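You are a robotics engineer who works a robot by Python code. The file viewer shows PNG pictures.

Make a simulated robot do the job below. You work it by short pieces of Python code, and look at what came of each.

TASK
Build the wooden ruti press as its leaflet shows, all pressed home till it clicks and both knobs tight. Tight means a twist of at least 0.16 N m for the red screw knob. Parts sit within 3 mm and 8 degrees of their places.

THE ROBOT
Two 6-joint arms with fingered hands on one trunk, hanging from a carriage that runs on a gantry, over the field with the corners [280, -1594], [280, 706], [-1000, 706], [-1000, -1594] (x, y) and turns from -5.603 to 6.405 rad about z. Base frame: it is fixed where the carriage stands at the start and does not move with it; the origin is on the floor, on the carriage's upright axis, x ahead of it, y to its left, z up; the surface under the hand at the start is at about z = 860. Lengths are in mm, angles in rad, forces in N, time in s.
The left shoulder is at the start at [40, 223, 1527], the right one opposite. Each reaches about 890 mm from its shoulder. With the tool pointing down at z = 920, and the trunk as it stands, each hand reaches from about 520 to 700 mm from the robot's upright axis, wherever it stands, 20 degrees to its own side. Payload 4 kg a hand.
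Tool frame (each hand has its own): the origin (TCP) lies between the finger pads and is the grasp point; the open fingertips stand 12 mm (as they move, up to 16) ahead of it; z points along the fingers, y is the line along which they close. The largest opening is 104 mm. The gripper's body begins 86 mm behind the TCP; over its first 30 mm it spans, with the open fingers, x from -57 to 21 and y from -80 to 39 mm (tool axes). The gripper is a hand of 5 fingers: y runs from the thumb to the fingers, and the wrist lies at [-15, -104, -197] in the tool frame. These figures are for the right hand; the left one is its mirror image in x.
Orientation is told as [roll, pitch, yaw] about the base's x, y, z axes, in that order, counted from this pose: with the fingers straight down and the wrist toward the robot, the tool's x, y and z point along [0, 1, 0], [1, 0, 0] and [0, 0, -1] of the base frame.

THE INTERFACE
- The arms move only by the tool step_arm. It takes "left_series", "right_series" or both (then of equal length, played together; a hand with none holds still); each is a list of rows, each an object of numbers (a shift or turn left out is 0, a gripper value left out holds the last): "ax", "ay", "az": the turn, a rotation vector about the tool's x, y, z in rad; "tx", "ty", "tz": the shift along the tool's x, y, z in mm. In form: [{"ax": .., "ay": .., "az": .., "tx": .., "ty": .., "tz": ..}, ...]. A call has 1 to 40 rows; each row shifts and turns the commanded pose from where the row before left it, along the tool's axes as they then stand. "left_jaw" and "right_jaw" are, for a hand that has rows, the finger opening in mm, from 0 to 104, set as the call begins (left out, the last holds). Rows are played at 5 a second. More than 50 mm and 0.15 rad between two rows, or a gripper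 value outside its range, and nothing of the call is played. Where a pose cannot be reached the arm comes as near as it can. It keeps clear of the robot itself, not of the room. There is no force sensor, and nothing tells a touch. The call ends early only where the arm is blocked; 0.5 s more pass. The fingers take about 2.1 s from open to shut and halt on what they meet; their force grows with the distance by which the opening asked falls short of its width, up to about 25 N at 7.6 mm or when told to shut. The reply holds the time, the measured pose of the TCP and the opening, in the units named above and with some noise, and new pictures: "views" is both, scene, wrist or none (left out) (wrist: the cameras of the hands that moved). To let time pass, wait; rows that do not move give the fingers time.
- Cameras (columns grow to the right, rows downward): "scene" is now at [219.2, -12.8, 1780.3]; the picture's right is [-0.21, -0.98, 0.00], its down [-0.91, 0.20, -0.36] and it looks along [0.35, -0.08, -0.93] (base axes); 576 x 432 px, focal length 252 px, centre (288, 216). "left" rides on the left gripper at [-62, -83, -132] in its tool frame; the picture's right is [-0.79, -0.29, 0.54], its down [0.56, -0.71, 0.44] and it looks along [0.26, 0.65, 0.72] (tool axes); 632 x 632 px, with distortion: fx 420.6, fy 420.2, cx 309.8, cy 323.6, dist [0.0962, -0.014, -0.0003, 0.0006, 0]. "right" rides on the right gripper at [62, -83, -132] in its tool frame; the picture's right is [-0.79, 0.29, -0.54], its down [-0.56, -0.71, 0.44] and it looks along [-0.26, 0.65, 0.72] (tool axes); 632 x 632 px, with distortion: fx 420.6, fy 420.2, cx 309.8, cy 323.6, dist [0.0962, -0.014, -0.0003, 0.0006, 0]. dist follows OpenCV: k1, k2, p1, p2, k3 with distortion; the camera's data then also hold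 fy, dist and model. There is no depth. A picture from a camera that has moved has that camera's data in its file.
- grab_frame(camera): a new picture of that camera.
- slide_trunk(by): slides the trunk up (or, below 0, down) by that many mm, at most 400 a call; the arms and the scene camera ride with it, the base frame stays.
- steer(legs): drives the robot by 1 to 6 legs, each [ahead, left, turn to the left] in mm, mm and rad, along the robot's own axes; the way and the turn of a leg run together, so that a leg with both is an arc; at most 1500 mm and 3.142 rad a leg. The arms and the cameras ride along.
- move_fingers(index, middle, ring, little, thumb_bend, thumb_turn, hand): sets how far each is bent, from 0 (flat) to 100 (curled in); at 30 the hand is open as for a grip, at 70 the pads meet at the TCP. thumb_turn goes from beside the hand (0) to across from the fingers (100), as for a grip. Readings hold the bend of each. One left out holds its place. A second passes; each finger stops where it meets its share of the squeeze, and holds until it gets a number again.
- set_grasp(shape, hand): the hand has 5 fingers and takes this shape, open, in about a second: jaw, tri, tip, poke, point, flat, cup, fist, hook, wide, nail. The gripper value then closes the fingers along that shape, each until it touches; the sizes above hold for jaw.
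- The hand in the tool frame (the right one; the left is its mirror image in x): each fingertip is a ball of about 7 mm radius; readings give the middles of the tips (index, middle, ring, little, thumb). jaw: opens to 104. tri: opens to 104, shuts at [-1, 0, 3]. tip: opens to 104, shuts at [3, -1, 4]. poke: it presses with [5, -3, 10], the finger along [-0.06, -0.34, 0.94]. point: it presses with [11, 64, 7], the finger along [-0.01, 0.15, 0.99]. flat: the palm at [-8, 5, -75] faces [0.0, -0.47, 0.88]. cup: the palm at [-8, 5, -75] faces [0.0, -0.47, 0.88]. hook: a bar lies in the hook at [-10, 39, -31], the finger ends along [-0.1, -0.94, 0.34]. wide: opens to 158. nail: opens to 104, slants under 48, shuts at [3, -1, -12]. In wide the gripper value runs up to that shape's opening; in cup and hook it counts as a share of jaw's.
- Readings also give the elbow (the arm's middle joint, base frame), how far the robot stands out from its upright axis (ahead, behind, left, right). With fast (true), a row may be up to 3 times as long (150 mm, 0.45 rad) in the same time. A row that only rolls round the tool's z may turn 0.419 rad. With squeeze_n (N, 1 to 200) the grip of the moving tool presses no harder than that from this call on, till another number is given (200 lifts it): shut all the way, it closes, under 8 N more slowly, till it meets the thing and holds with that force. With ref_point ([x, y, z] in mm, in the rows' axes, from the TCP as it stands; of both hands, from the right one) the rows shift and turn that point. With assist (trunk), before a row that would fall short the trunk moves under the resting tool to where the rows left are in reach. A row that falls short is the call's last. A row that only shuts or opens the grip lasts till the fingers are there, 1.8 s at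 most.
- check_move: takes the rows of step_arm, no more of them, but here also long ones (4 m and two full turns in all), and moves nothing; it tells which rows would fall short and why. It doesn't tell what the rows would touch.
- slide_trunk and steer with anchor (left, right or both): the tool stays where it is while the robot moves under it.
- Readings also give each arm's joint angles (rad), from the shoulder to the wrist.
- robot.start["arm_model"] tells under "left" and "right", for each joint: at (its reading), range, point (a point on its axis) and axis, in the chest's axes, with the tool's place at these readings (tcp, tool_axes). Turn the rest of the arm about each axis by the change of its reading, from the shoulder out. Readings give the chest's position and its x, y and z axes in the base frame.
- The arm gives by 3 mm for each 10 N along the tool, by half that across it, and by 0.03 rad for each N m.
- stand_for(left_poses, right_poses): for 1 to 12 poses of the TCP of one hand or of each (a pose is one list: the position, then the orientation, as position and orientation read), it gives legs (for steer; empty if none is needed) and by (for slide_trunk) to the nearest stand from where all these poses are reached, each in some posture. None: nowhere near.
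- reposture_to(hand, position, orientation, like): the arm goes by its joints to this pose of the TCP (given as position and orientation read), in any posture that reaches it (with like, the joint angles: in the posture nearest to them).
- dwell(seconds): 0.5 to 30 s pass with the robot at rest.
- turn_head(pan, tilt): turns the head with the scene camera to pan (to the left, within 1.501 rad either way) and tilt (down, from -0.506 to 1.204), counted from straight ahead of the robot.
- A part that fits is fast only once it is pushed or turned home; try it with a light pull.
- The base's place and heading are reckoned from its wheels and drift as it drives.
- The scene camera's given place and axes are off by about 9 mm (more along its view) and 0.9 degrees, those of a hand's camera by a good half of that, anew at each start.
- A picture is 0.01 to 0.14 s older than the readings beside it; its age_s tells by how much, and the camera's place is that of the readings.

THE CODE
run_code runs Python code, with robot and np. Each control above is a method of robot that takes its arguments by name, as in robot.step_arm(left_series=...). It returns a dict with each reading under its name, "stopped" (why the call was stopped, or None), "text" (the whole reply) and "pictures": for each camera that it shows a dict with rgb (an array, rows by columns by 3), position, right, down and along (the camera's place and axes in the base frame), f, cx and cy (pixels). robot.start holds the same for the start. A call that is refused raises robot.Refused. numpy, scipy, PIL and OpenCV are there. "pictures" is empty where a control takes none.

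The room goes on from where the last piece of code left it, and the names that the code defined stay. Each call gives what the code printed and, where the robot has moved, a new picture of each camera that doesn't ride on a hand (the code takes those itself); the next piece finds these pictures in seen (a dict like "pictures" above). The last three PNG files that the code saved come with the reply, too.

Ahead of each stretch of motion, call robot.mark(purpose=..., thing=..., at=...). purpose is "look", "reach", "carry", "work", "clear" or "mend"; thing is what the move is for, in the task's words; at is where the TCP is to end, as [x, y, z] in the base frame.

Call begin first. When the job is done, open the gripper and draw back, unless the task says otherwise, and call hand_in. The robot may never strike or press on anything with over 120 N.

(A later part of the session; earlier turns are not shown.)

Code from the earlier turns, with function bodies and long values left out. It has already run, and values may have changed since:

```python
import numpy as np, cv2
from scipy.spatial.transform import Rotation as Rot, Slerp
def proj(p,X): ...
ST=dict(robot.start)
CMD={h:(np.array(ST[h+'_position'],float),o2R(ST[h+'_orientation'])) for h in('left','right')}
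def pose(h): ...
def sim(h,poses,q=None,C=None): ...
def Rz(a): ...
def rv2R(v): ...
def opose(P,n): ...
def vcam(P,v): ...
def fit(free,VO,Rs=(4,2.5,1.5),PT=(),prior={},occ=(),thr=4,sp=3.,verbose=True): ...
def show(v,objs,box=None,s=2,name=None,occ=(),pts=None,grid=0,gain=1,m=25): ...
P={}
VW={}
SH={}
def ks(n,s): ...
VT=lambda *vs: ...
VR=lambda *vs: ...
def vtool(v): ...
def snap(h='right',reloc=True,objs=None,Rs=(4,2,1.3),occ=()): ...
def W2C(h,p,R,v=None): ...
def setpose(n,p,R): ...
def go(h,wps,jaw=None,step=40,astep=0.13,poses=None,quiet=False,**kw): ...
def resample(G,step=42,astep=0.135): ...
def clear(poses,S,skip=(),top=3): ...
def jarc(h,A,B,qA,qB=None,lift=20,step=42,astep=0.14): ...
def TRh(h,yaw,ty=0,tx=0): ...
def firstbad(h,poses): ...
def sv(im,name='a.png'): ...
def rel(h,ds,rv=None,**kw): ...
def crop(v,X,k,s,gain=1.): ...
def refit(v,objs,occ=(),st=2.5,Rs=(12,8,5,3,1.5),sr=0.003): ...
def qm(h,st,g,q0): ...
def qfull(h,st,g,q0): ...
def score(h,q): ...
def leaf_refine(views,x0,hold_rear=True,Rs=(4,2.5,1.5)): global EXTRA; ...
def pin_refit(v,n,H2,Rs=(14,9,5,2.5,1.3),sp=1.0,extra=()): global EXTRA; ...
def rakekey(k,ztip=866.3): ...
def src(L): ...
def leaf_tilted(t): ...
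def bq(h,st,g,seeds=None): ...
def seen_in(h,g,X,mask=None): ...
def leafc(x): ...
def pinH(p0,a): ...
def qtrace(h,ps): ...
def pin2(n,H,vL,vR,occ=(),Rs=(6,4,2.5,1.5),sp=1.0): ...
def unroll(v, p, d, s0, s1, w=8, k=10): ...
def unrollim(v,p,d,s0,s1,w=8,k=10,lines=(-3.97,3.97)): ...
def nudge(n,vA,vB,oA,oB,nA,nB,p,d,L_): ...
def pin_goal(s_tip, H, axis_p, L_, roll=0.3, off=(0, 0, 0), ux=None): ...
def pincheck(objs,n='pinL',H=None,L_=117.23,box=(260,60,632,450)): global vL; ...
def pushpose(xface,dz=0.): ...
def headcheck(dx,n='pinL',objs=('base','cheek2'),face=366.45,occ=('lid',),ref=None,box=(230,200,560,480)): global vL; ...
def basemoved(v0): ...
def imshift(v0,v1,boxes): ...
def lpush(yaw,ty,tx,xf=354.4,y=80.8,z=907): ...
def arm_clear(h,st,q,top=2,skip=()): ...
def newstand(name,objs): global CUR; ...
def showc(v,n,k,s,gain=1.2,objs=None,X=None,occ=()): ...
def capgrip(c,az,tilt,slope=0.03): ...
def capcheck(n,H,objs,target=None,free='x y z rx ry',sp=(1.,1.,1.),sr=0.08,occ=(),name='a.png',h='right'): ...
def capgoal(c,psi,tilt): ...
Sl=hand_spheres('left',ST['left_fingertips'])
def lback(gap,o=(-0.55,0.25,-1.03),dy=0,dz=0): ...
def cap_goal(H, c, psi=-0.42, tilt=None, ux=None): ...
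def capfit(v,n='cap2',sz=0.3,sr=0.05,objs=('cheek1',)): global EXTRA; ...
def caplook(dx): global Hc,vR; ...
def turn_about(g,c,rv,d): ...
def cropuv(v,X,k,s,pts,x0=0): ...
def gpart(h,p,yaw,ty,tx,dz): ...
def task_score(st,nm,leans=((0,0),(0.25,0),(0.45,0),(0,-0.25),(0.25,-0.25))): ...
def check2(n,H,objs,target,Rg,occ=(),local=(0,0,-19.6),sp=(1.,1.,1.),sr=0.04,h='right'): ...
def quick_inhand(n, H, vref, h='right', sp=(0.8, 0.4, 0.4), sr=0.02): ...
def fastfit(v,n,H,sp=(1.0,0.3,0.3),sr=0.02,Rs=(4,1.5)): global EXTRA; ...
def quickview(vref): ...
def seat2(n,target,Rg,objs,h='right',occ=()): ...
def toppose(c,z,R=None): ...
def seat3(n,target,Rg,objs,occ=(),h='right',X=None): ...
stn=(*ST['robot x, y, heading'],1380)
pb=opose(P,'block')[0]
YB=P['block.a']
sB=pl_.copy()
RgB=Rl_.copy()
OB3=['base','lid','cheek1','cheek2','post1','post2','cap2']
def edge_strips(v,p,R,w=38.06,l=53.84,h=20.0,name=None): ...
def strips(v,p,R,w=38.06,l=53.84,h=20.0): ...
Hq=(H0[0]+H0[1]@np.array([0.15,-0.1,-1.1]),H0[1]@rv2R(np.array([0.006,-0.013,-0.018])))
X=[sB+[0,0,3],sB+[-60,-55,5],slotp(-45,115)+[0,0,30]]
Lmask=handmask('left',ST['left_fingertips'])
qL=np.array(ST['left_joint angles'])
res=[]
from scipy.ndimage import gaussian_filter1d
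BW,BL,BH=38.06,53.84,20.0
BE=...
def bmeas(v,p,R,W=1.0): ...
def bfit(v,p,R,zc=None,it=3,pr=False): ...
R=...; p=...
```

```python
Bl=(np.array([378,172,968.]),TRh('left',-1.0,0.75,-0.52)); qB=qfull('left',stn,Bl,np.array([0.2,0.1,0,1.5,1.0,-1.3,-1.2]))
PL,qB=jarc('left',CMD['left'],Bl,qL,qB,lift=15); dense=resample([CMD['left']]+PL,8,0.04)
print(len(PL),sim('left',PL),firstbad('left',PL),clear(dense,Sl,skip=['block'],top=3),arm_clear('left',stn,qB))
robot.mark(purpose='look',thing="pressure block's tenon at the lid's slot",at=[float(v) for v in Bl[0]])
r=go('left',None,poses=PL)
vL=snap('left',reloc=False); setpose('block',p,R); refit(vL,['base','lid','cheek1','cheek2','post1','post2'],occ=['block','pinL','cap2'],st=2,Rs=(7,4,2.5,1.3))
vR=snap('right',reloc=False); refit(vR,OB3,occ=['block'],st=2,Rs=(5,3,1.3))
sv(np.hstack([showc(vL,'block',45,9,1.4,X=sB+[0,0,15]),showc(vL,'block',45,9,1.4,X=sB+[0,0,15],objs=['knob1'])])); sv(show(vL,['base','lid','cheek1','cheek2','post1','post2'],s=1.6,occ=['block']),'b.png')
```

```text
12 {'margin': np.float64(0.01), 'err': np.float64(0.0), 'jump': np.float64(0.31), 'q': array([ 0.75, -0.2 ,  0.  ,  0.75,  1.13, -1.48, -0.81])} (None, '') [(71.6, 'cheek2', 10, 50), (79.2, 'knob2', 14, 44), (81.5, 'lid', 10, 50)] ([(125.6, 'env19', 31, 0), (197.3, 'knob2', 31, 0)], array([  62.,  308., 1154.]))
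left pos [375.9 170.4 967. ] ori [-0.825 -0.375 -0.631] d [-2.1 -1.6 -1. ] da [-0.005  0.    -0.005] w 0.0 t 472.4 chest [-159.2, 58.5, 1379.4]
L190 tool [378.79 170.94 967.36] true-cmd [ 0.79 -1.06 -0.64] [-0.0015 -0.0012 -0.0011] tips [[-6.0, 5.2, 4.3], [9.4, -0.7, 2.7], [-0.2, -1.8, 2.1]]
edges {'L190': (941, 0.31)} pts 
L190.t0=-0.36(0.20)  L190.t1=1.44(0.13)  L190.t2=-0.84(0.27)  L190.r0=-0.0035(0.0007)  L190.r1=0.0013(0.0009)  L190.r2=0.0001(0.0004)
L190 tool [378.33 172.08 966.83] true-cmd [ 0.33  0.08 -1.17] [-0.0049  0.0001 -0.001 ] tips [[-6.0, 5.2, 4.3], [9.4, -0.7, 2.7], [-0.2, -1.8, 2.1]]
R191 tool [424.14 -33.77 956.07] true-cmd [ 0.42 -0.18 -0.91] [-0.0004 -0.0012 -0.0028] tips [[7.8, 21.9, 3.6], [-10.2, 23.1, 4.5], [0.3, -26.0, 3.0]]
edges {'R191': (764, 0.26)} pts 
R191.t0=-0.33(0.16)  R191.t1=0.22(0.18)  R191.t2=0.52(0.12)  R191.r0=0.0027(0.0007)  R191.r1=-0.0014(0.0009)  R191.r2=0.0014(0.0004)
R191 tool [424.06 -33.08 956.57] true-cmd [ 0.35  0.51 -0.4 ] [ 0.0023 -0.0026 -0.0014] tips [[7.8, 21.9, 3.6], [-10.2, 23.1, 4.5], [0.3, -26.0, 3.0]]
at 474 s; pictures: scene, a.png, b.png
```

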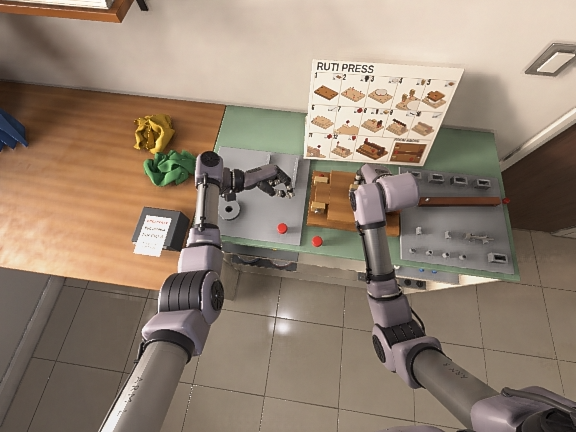

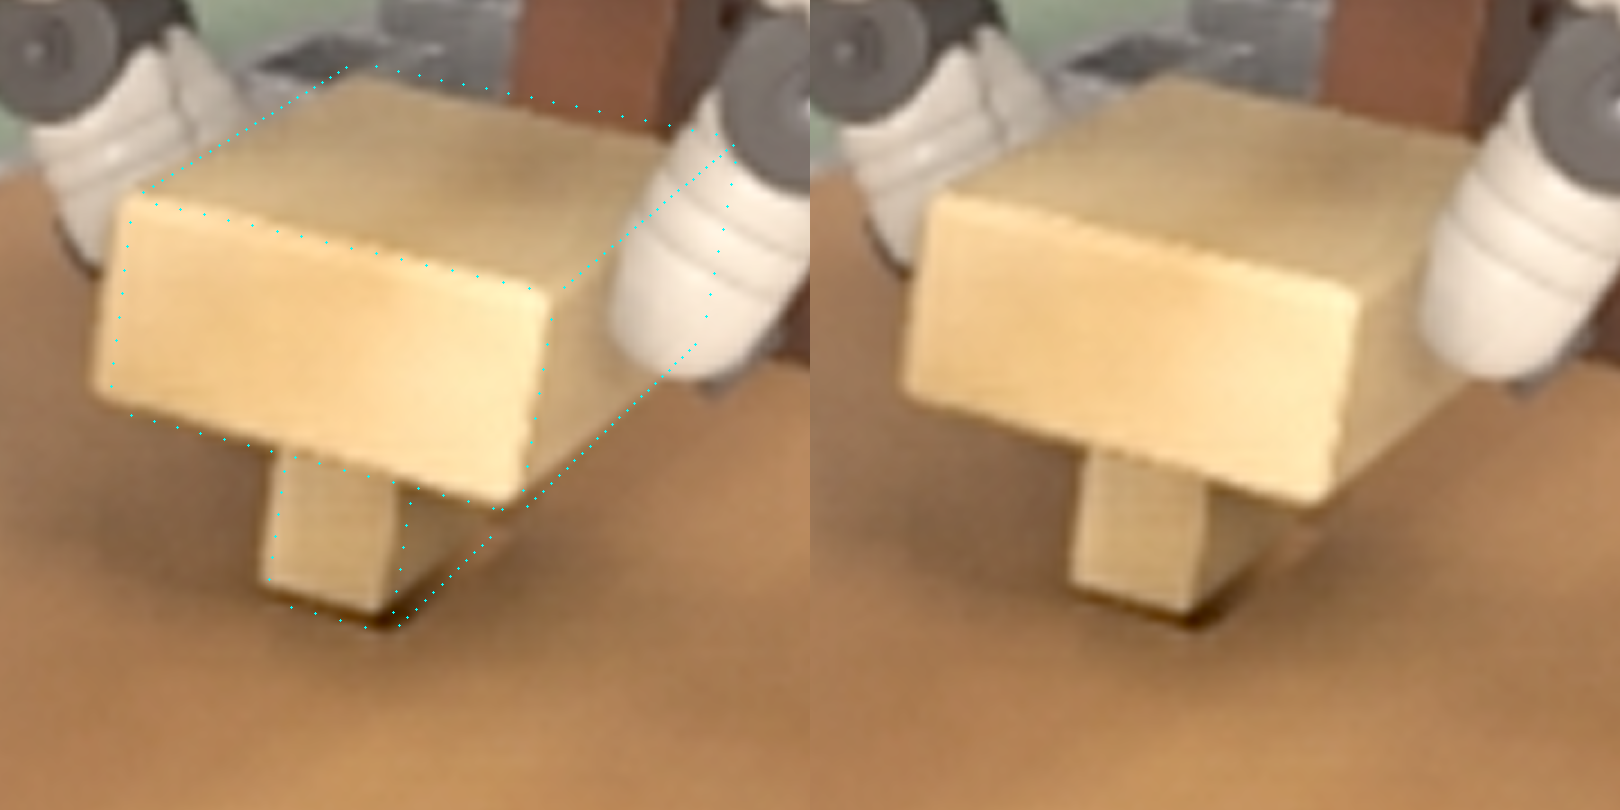

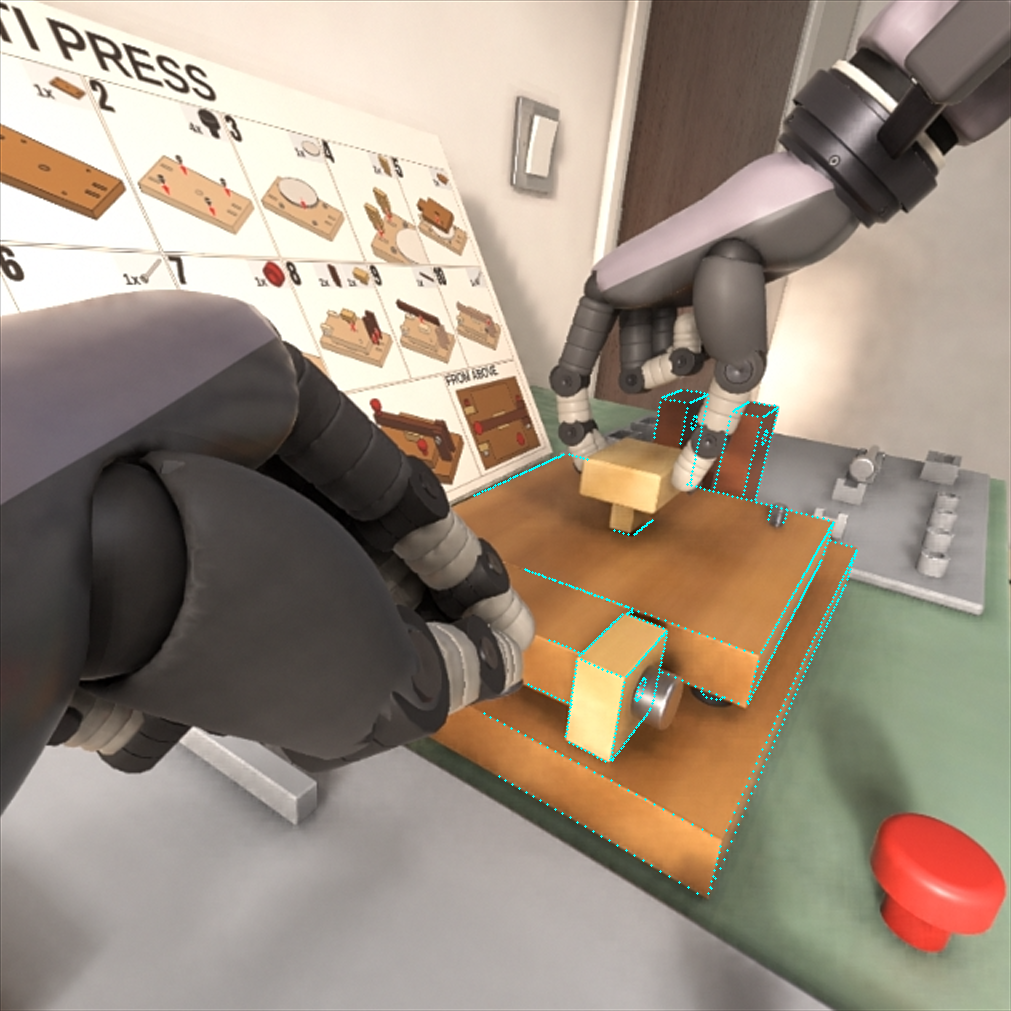

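```python
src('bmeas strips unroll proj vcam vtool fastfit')
print(BE); print(SH['block'](P)); print(SH['lid'](P))
X=np.array([421.26,-34.8,925.])
a=crop(vL,X,60,7,1.5); b=crop(vR,X,100,4.2,1.5)
sv(np.hstack([a,b]),'a.png')
a=showc(vL,'block',60,7,1.5,X=X); b=showc(vR,'block',100,4.2,1.5,X=X); m=min(a.shape[0],b.shape[0]); sv(np.hstack([a[:m],b[:m]]),'b.png')
```

```text
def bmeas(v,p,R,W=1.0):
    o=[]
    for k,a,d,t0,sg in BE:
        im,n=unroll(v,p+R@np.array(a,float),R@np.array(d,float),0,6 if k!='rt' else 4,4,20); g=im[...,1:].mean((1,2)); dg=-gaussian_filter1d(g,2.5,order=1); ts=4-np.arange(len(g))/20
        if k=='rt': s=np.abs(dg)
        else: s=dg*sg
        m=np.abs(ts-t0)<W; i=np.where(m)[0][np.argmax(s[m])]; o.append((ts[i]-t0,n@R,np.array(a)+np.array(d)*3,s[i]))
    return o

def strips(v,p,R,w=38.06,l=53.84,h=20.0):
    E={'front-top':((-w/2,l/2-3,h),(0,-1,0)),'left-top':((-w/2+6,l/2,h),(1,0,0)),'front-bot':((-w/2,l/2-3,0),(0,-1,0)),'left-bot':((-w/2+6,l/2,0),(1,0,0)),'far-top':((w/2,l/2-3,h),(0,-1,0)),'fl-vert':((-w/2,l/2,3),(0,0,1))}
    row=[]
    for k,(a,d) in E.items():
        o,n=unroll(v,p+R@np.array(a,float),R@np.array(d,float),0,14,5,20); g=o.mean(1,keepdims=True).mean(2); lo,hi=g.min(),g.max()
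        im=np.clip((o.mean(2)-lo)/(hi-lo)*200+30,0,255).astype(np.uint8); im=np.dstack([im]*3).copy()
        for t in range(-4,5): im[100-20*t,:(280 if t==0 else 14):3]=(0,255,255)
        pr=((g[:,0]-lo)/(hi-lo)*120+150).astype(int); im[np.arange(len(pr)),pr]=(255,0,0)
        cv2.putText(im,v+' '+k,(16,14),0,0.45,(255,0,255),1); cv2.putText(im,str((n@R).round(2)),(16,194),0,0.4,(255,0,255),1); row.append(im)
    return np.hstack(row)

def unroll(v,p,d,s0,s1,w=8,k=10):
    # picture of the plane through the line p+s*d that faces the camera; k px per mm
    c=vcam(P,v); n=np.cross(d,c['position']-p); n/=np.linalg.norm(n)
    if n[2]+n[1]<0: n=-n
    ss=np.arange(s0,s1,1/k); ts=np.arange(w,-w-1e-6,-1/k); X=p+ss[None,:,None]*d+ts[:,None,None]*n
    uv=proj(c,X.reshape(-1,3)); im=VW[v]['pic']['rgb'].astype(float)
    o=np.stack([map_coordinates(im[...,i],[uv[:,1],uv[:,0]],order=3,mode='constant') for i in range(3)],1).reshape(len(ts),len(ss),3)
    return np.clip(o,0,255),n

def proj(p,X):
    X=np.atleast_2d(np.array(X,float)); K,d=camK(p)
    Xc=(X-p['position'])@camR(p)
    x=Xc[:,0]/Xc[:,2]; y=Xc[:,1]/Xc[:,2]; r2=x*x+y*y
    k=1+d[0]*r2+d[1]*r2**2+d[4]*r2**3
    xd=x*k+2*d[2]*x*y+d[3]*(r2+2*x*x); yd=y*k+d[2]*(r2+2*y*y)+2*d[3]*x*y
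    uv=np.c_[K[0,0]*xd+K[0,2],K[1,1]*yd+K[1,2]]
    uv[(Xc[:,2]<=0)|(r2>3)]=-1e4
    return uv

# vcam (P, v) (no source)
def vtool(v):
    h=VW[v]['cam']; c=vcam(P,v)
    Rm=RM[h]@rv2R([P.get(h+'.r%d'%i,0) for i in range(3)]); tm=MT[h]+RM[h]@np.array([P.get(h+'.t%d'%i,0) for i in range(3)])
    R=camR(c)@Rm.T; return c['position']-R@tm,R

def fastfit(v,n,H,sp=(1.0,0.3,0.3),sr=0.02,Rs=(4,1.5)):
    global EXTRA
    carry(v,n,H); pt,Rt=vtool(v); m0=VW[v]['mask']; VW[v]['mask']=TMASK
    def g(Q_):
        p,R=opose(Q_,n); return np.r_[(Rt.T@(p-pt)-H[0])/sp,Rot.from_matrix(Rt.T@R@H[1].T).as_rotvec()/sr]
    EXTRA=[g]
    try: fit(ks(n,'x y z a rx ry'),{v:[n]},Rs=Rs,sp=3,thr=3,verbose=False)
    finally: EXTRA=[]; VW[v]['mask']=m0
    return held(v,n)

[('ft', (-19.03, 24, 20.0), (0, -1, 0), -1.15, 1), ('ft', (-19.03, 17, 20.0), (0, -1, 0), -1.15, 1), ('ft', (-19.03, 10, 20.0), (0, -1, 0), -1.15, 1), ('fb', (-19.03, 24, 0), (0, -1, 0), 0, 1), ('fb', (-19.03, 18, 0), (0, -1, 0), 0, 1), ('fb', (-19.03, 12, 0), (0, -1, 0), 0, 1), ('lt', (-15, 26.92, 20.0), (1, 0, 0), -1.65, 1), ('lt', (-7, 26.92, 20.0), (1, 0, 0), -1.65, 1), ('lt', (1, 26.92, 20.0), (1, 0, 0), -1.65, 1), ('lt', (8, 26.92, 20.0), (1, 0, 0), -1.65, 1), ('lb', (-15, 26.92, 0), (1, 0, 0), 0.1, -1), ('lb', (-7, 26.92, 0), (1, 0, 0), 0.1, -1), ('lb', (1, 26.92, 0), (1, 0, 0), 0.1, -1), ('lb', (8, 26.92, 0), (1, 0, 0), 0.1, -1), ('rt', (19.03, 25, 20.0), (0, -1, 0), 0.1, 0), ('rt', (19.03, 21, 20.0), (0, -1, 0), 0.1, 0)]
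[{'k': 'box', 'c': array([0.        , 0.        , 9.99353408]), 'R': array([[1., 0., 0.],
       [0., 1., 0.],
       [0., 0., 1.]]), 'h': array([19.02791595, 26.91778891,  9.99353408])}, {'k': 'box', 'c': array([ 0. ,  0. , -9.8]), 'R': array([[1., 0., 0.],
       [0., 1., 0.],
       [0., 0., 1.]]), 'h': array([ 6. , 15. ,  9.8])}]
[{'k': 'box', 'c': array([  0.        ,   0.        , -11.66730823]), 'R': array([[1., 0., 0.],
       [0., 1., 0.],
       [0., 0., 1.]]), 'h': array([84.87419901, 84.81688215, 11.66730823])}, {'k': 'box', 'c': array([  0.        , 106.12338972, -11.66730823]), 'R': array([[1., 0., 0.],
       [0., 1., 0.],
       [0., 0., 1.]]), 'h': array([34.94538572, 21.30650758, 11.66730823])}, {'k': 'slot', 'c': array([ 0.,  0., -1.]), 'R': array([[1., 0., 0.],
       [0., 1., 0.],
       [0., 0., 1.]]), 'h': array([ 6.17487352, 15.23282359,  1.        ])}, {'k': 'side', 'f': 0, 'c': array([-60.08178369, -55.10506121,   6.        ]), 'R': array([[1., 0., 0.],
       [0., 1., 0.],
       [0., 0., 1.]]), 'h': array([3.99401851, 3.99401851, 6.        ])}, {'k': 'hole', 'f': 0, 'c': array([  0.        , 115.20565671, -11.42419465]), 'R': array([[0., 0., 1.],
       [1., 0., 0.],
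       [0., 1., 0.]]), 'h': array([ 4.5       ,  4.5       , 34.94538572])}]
at 474 s; pictures: a.png, b.png
```

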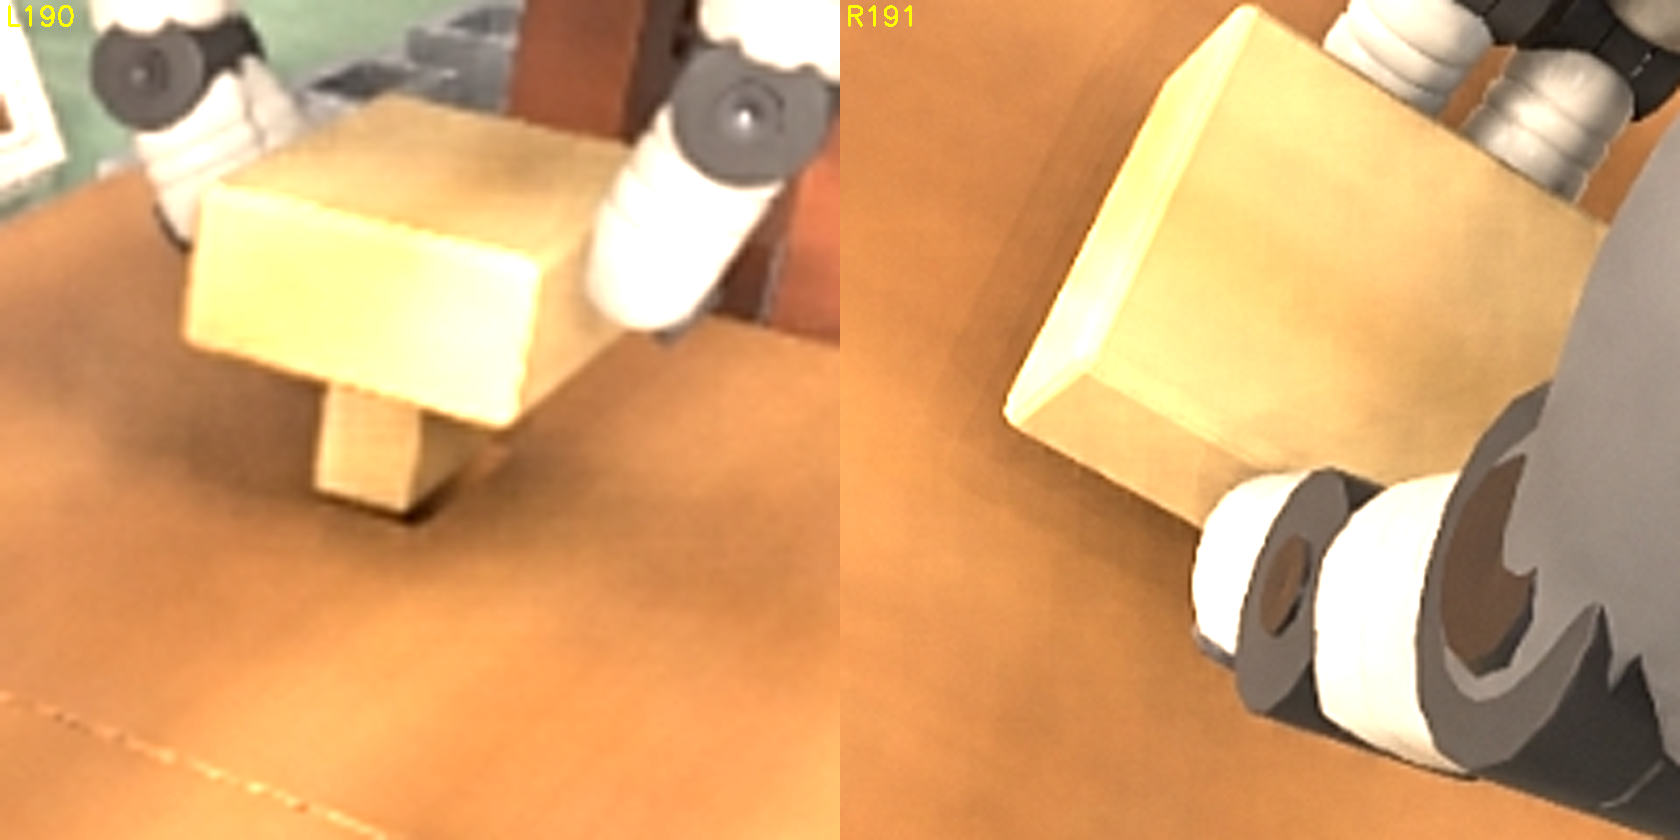

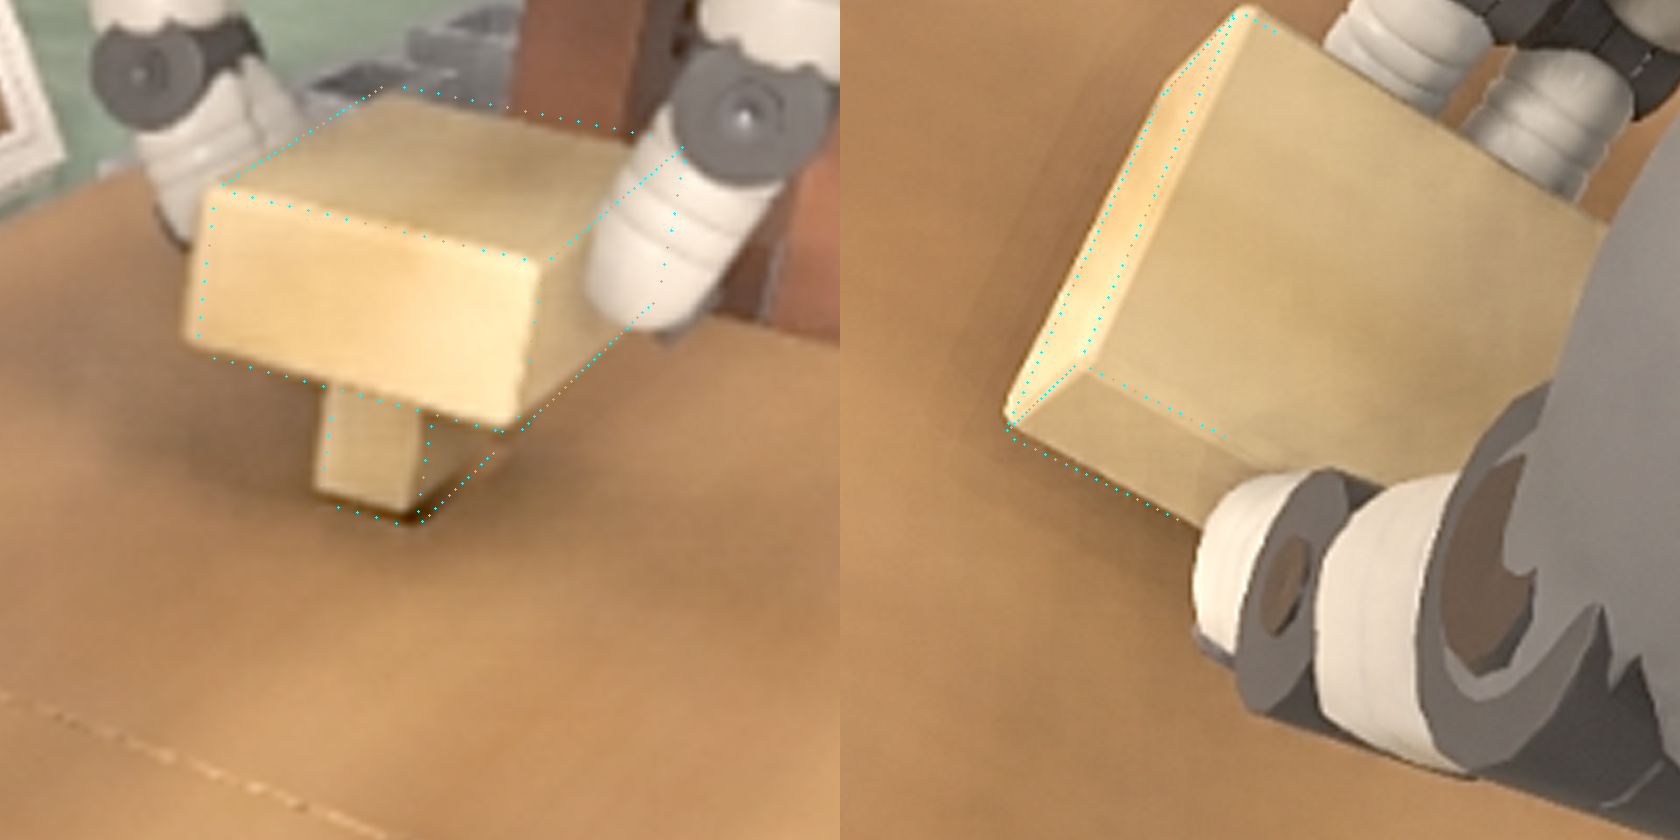

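```python
print(vcam(P,vL)['position'], vcam(P,vR)['position'])
pB0,RB0=opose(P,'block')
m0=VW[vL]['mask']
fit(ks('block','x y z a rx ry'),{vL:['block']},Rs=(4,2,1.3),sp=3)
p,R=opose(P,'block'); print('L only',p.round(2),Rot.from_matrix(R@RgB.T).as_rotvec().round(3),'tenon err',(p+R@np.array([0,0,-19.6])-sB).round(2))
setpose('block',pB0,RB0)
fit(ks('block','x y z a rx ry'),{vL:['block'],vR:['block']},Rs=(4,2,1.3),sp=3)
p,R=opose(P,'block'); print('joint',p.round(2),Rot.from_matrix(R@RgB.T).as_rotvec().round(3),'tenon err',(p+R@np.array([0,0,-19.6])-sB).round(2))
X=np.array([421.26,-25,922.])
def draw(v,X,k,s,lines,gain=1.5):
    o=crop(v,X,k,s,gain); c=vcam(P,v); u=proj(c,[X])[0]; x,y=int(u[0]),int(u[1])
    for a,b,col in lines:
        pts=proj(c,np.linspace(a,b,int(np.linalg.norm(np.array(a)-b)/0.7)+2))
        for q in pts: cv2.circle(o,(int(round((q[0]-x+k+0.5)*s-0.5)),int(round((q[1]-y+k+0.5)*s-0.5))),1,col,-1)
    return o
def rect(p,R,hx,hy,z,col):
    c=[p+R@np.array([sx*hx,sy*hy,z]) for sx,sy in((1,1),(-1,1),(-1,-1),(1,-1))]; return [(c[i],c[(i+1)%4],col) for i in range(4)]
L_=rect(sB,RgB,6.17,15.23,0,(0,255,0))+rect(p,R,6,15,-19.6,(0,255,255))
a=draw(vL,X,24,17,L_,1.7); b=crop(vL,X,24,17,1.7); sv(np.hstack([a,b]),'a.png')
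X=np.array([421.26,-34.8,925.])
a=showc(vL,'block',60,7,1.5,X=X); b=showc(vR,'block',100,4.2,1.5,X=X); m=min(a.shape[0],b.shape[0]); sv(np.hstack([a[:m],b[:m]]),'b.png')
```

```text
[ 306.87058458  286.57377563 1057.78375237] [ 342.76048925   14.3278363  1092.45339952]
edges {'L190': (123, 0.32)} pts 
block.x=424.52(0.67)  block.y=-38.31(1.85)  block.z=936.54(0.62)  block.a=0.0635(0.0095)  block.rx=0.0175(0.0055)  block.ry=0.0024(0.0080)
L only [424.52 -38.31 936.54] [0.018 0.002 0.05 ] tenon err [ 3.21 -3.17 -2.36]
edges {'R191': (114, 0.54), 'L190': (126, 0.48)} pts 
block.x=423.58(0.14)  block.y=-34.58(0.08)  block.z=937.61(0.16)  block.a=0.0779(0.0033)  block.rx=0.0347(0.0046)  block.ry=-0.0424(0.0054)
joint [423.58 -34.58 937.61] [ 0.033 -0.043  0.064] tenon err [ 3.15  0.89 -1.26]
at 474 s; pictures: a.png, b.png
```

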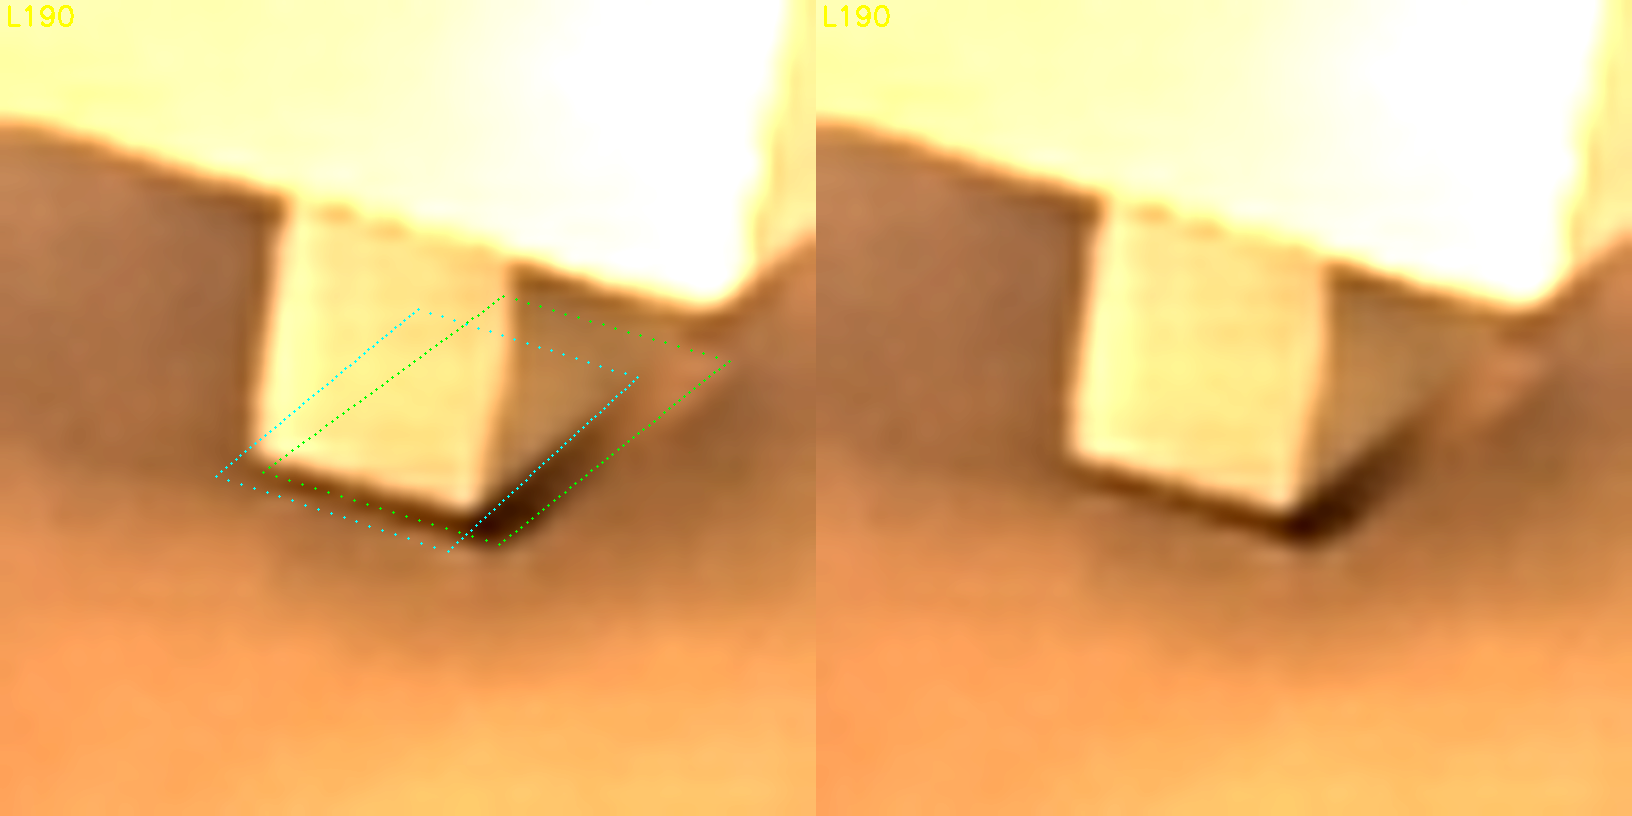

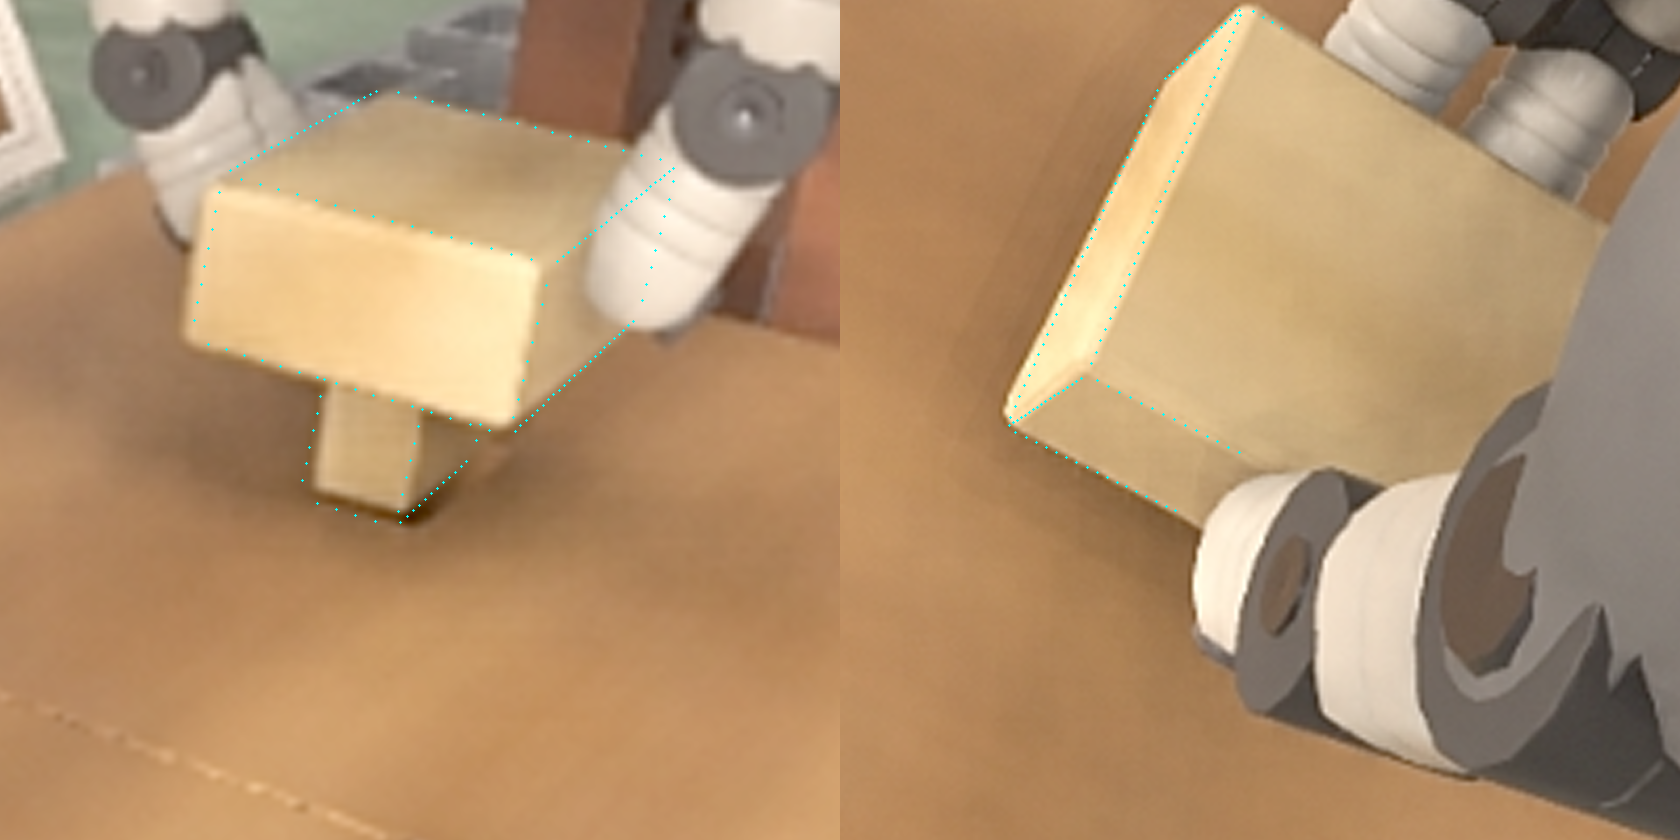

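```python
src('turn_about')
robot.mark(purpose='carry',thing='pressure block',at=[422,-32,957])
p,R=CMD['right']; 
# tenon bottom in commanded frame
pt,Rt=vtool(vR); tb=np.array([423.3,-35.6,919.8]); loc=Rt.T@(tb-pt)
c=p+R@loc; dR=rv2R([-0.012,0.0,-0.045]); R1=dR@R
# world shift -> command frame
d=W2C('right',pt+np.array([-2.1,0.8,0]),Rt)[0]-W2C('right',pt,Rt)[0]; print(d)
p1=c+d-R1@loc
go('right',None,poses=[(p1+[0,0,0.8],R1),(p1+[0,0,0.3],R1)])
def lview():
    global vL
    v=snap('left',reloc=False)
    for k in VT(v)+VR(v): P[k]=P[vL+k[len(v):]]
    return v
v=snap('left',reloc=False); refit(v,['lid','base'] if False else OB3,occ=['block'],st=2,Rs=(7,4,2.5,1.3))
X=np.array([421.26,-25,922.]); L_=rect(sB,RgB,6.17,15.23,0,(0,255,0))
a=draw(v,X,24,17,L_,1.7); b=crop(v,X,24,17,1.7); sv(np.hstack([a,b]),'a.png'); vL2=v; print(OB3)
```

```text
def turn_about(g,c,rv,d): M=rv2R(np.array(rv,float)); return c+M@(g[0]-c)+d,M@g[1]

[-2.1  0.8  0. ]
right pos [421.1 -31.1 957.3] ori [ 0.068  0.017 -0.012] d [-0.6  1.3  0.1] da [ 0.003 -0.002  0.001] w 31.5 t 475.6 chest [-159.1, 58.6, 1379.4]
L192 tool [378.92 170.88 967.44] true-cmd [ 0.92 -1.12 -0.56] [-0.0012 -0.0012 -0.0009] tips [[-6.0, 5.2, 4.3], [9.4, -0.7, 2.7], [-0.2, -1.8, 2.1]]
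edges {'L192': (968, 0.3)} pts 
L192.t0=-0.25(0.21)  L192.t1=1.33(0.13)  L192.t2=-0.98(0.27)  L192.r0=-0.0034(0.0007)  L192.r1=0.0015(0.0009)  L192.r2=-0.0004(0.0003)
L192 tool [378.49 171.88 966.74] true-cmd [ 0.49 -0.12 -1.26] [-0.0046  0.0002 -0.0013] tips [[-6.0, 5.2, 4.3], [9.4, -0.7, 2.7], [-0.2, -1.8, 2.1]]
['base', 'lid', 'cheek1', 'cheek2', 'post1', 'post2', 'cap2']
at 476 s; pictures: scene, a.png
```

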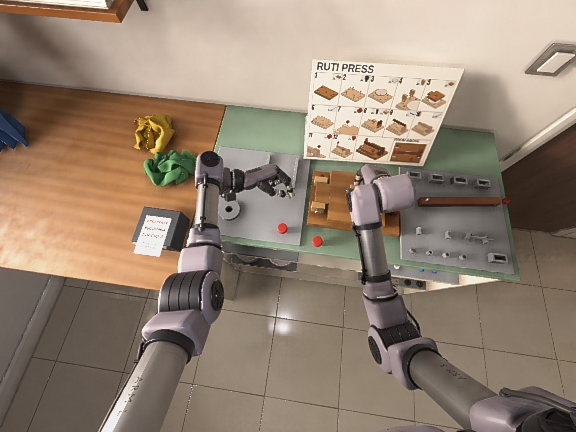

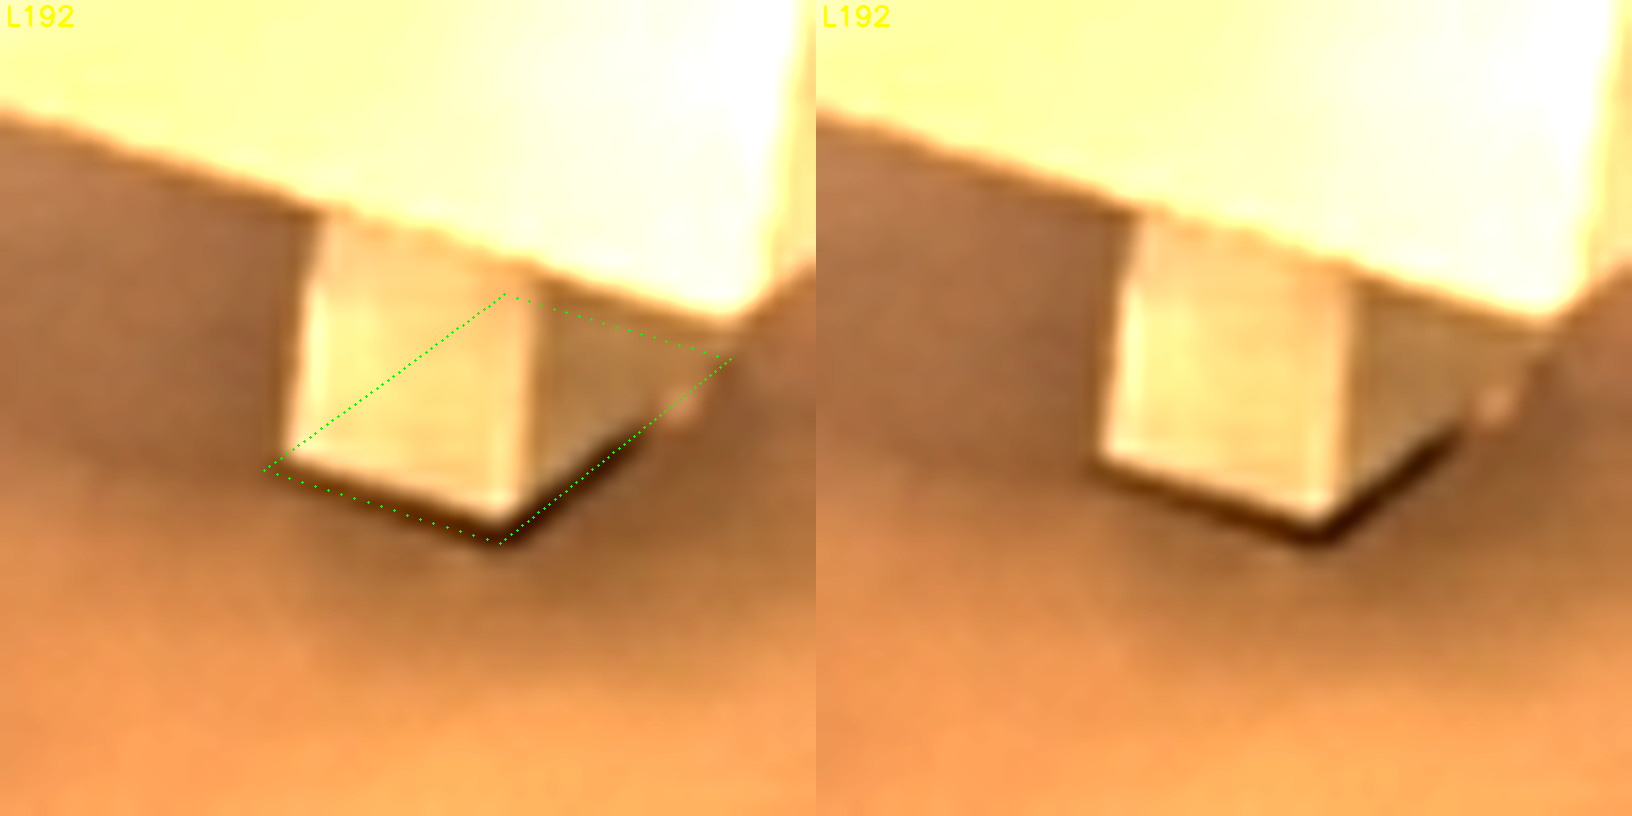

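```python
z0=pose('right')[0][2]
rel('right',[(0,0.15,-1.5),(0,0.2,-3),(0,0.2,-4)])
v=snap('left',reloc=False); refit(v,OB3,occ=['block'],st=2,Rs=(7,4,2.5,1.3))
a=draw(v,X,24,17,L_,1.7); b=crop(v,X,60,6.8,1.5); sv(np.hstack([a,b]),'a.png'); print(z0,pose('right')[0])
```

```text
right pos [422.5 -31.8 954.8] ori [ 0.068  0.016 -0.012] d [0.8 0.4 1.6] da [ 0.003 -0.003  0.001] w 31.6 t 479.4 chest [-159.0, 58.2, 1379.5]
L193 tool [379.02 170.65 967.37] true-cmd [ 1.02 -1.35 -0.63] [-0.0014 -0.0013 -0.001 ] tips [[-6.0, 5.2, 4.3], [9.4, -0.7, 2.7], [-0.2, -1.8, 2.1]]
edges {'L193': (974, 0.3)} pts 
L193.t0=-0.14(0.20)  L193.t1=1.35(0.13)  L193.t2=-0.98(0.27)  L193.r0=-0.0037(0.0007)  L193.r1=0.0019(0.0009)  L193.r2=-0.0003(0.0003)
L193 tool [378.68 171.64 966.69] true-cmd [ 0.68 -0.36 -1.31] [-0.0052  0.0005 -0.0013] tips [[-6.0, 5.2, 4.3], [9.4, -0.7, 2.7], [-0.2, -1.8, 2.1]]
957.3 [422.5 -31.8 954.8]
at 480 s; pictures: scene, a.png
```

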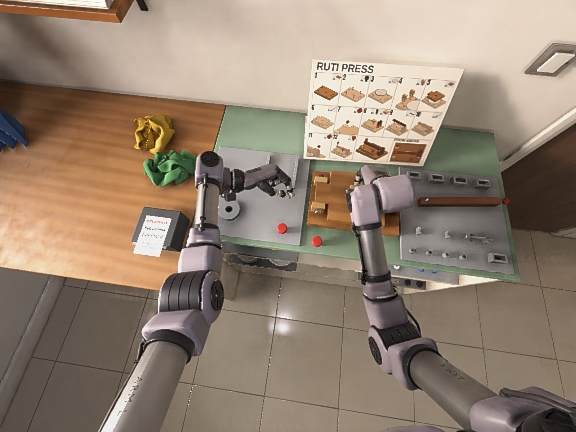

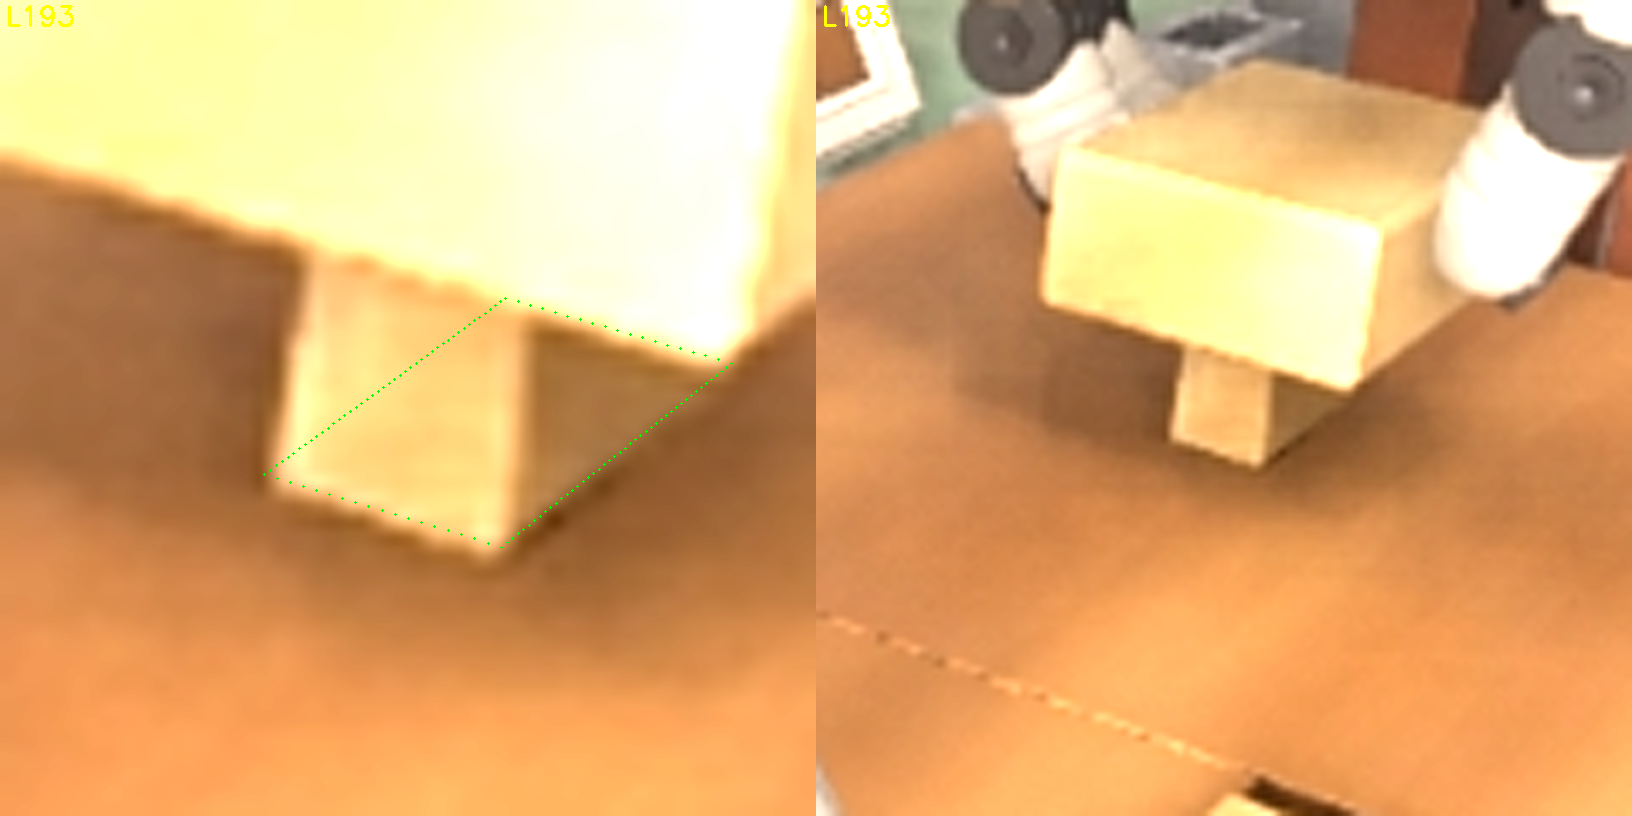

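```python
robot.mark(purpose='work',thing='pressure block',at=[422,-32,937])
rel('right',[(0,0,-2),(0,0,-4)])
v=snap('left',reloc=False); refit(v,OB3,occ=['block'],st=2,Rs=(7,4,2.5,1.3))
a=draw(v,X,24,17,L_,1.7); b=crop(v,X,60,6.8,1.5); sv(np.hstack([a,b]),'a.png'); print(z0,pose('right')[0],ST['right_fingertips'])
```

```text
right pos [422.1 -31.8 948.2] ori [ 0.068  0.017 -0.012] d [ 0.4  0.4 -1. ] da [ 0.003 -0.002  0.001] w 31.6 t 481.4 chest [-159.1, 58.3, 1379.4]
L194 tool [378.82 170.77 967.45] true-cmd [ 0.82 -1.23 -0.55] [-0.0013 -0.0012 -0.0009] tips [[-6.0, 5.2, 4.3], [9.4, -0.7, 2.7], [-0.2, -1.8, 2.1]]
edges {'L194': (959, 0.32)} pts 
L194.t0=-0.36(0.20)  L194.t1=1.37(0.14)  L194.t2=-0.76(0.27)  L194.r0=-0.0028(0.0007)  L194.r1=0.0008(0.0009)  L194.r2=-0.0001(0.0003)
L194 tool [378.37 171.88 966.95] true-cmd [ 0.37 -0.12 -1.05] [-0.0041 -0.0004 -0.001 ] tips [[-6.0, 5.2, 4.3], [9.4, -0.7, 2.7], [-0.2, -1.8, 2.1]]
957.3 [422.1 -31.8 948.2] [[7.8, 21.9, 3.6], [-10.2, 23.1, 4.5], [-27.2, -5.7, -66.2], [-42.7, -7.6, -70.0], [-1.3, -25.9, 2.7]]
at 482 s; pictures: scene, a.png
```

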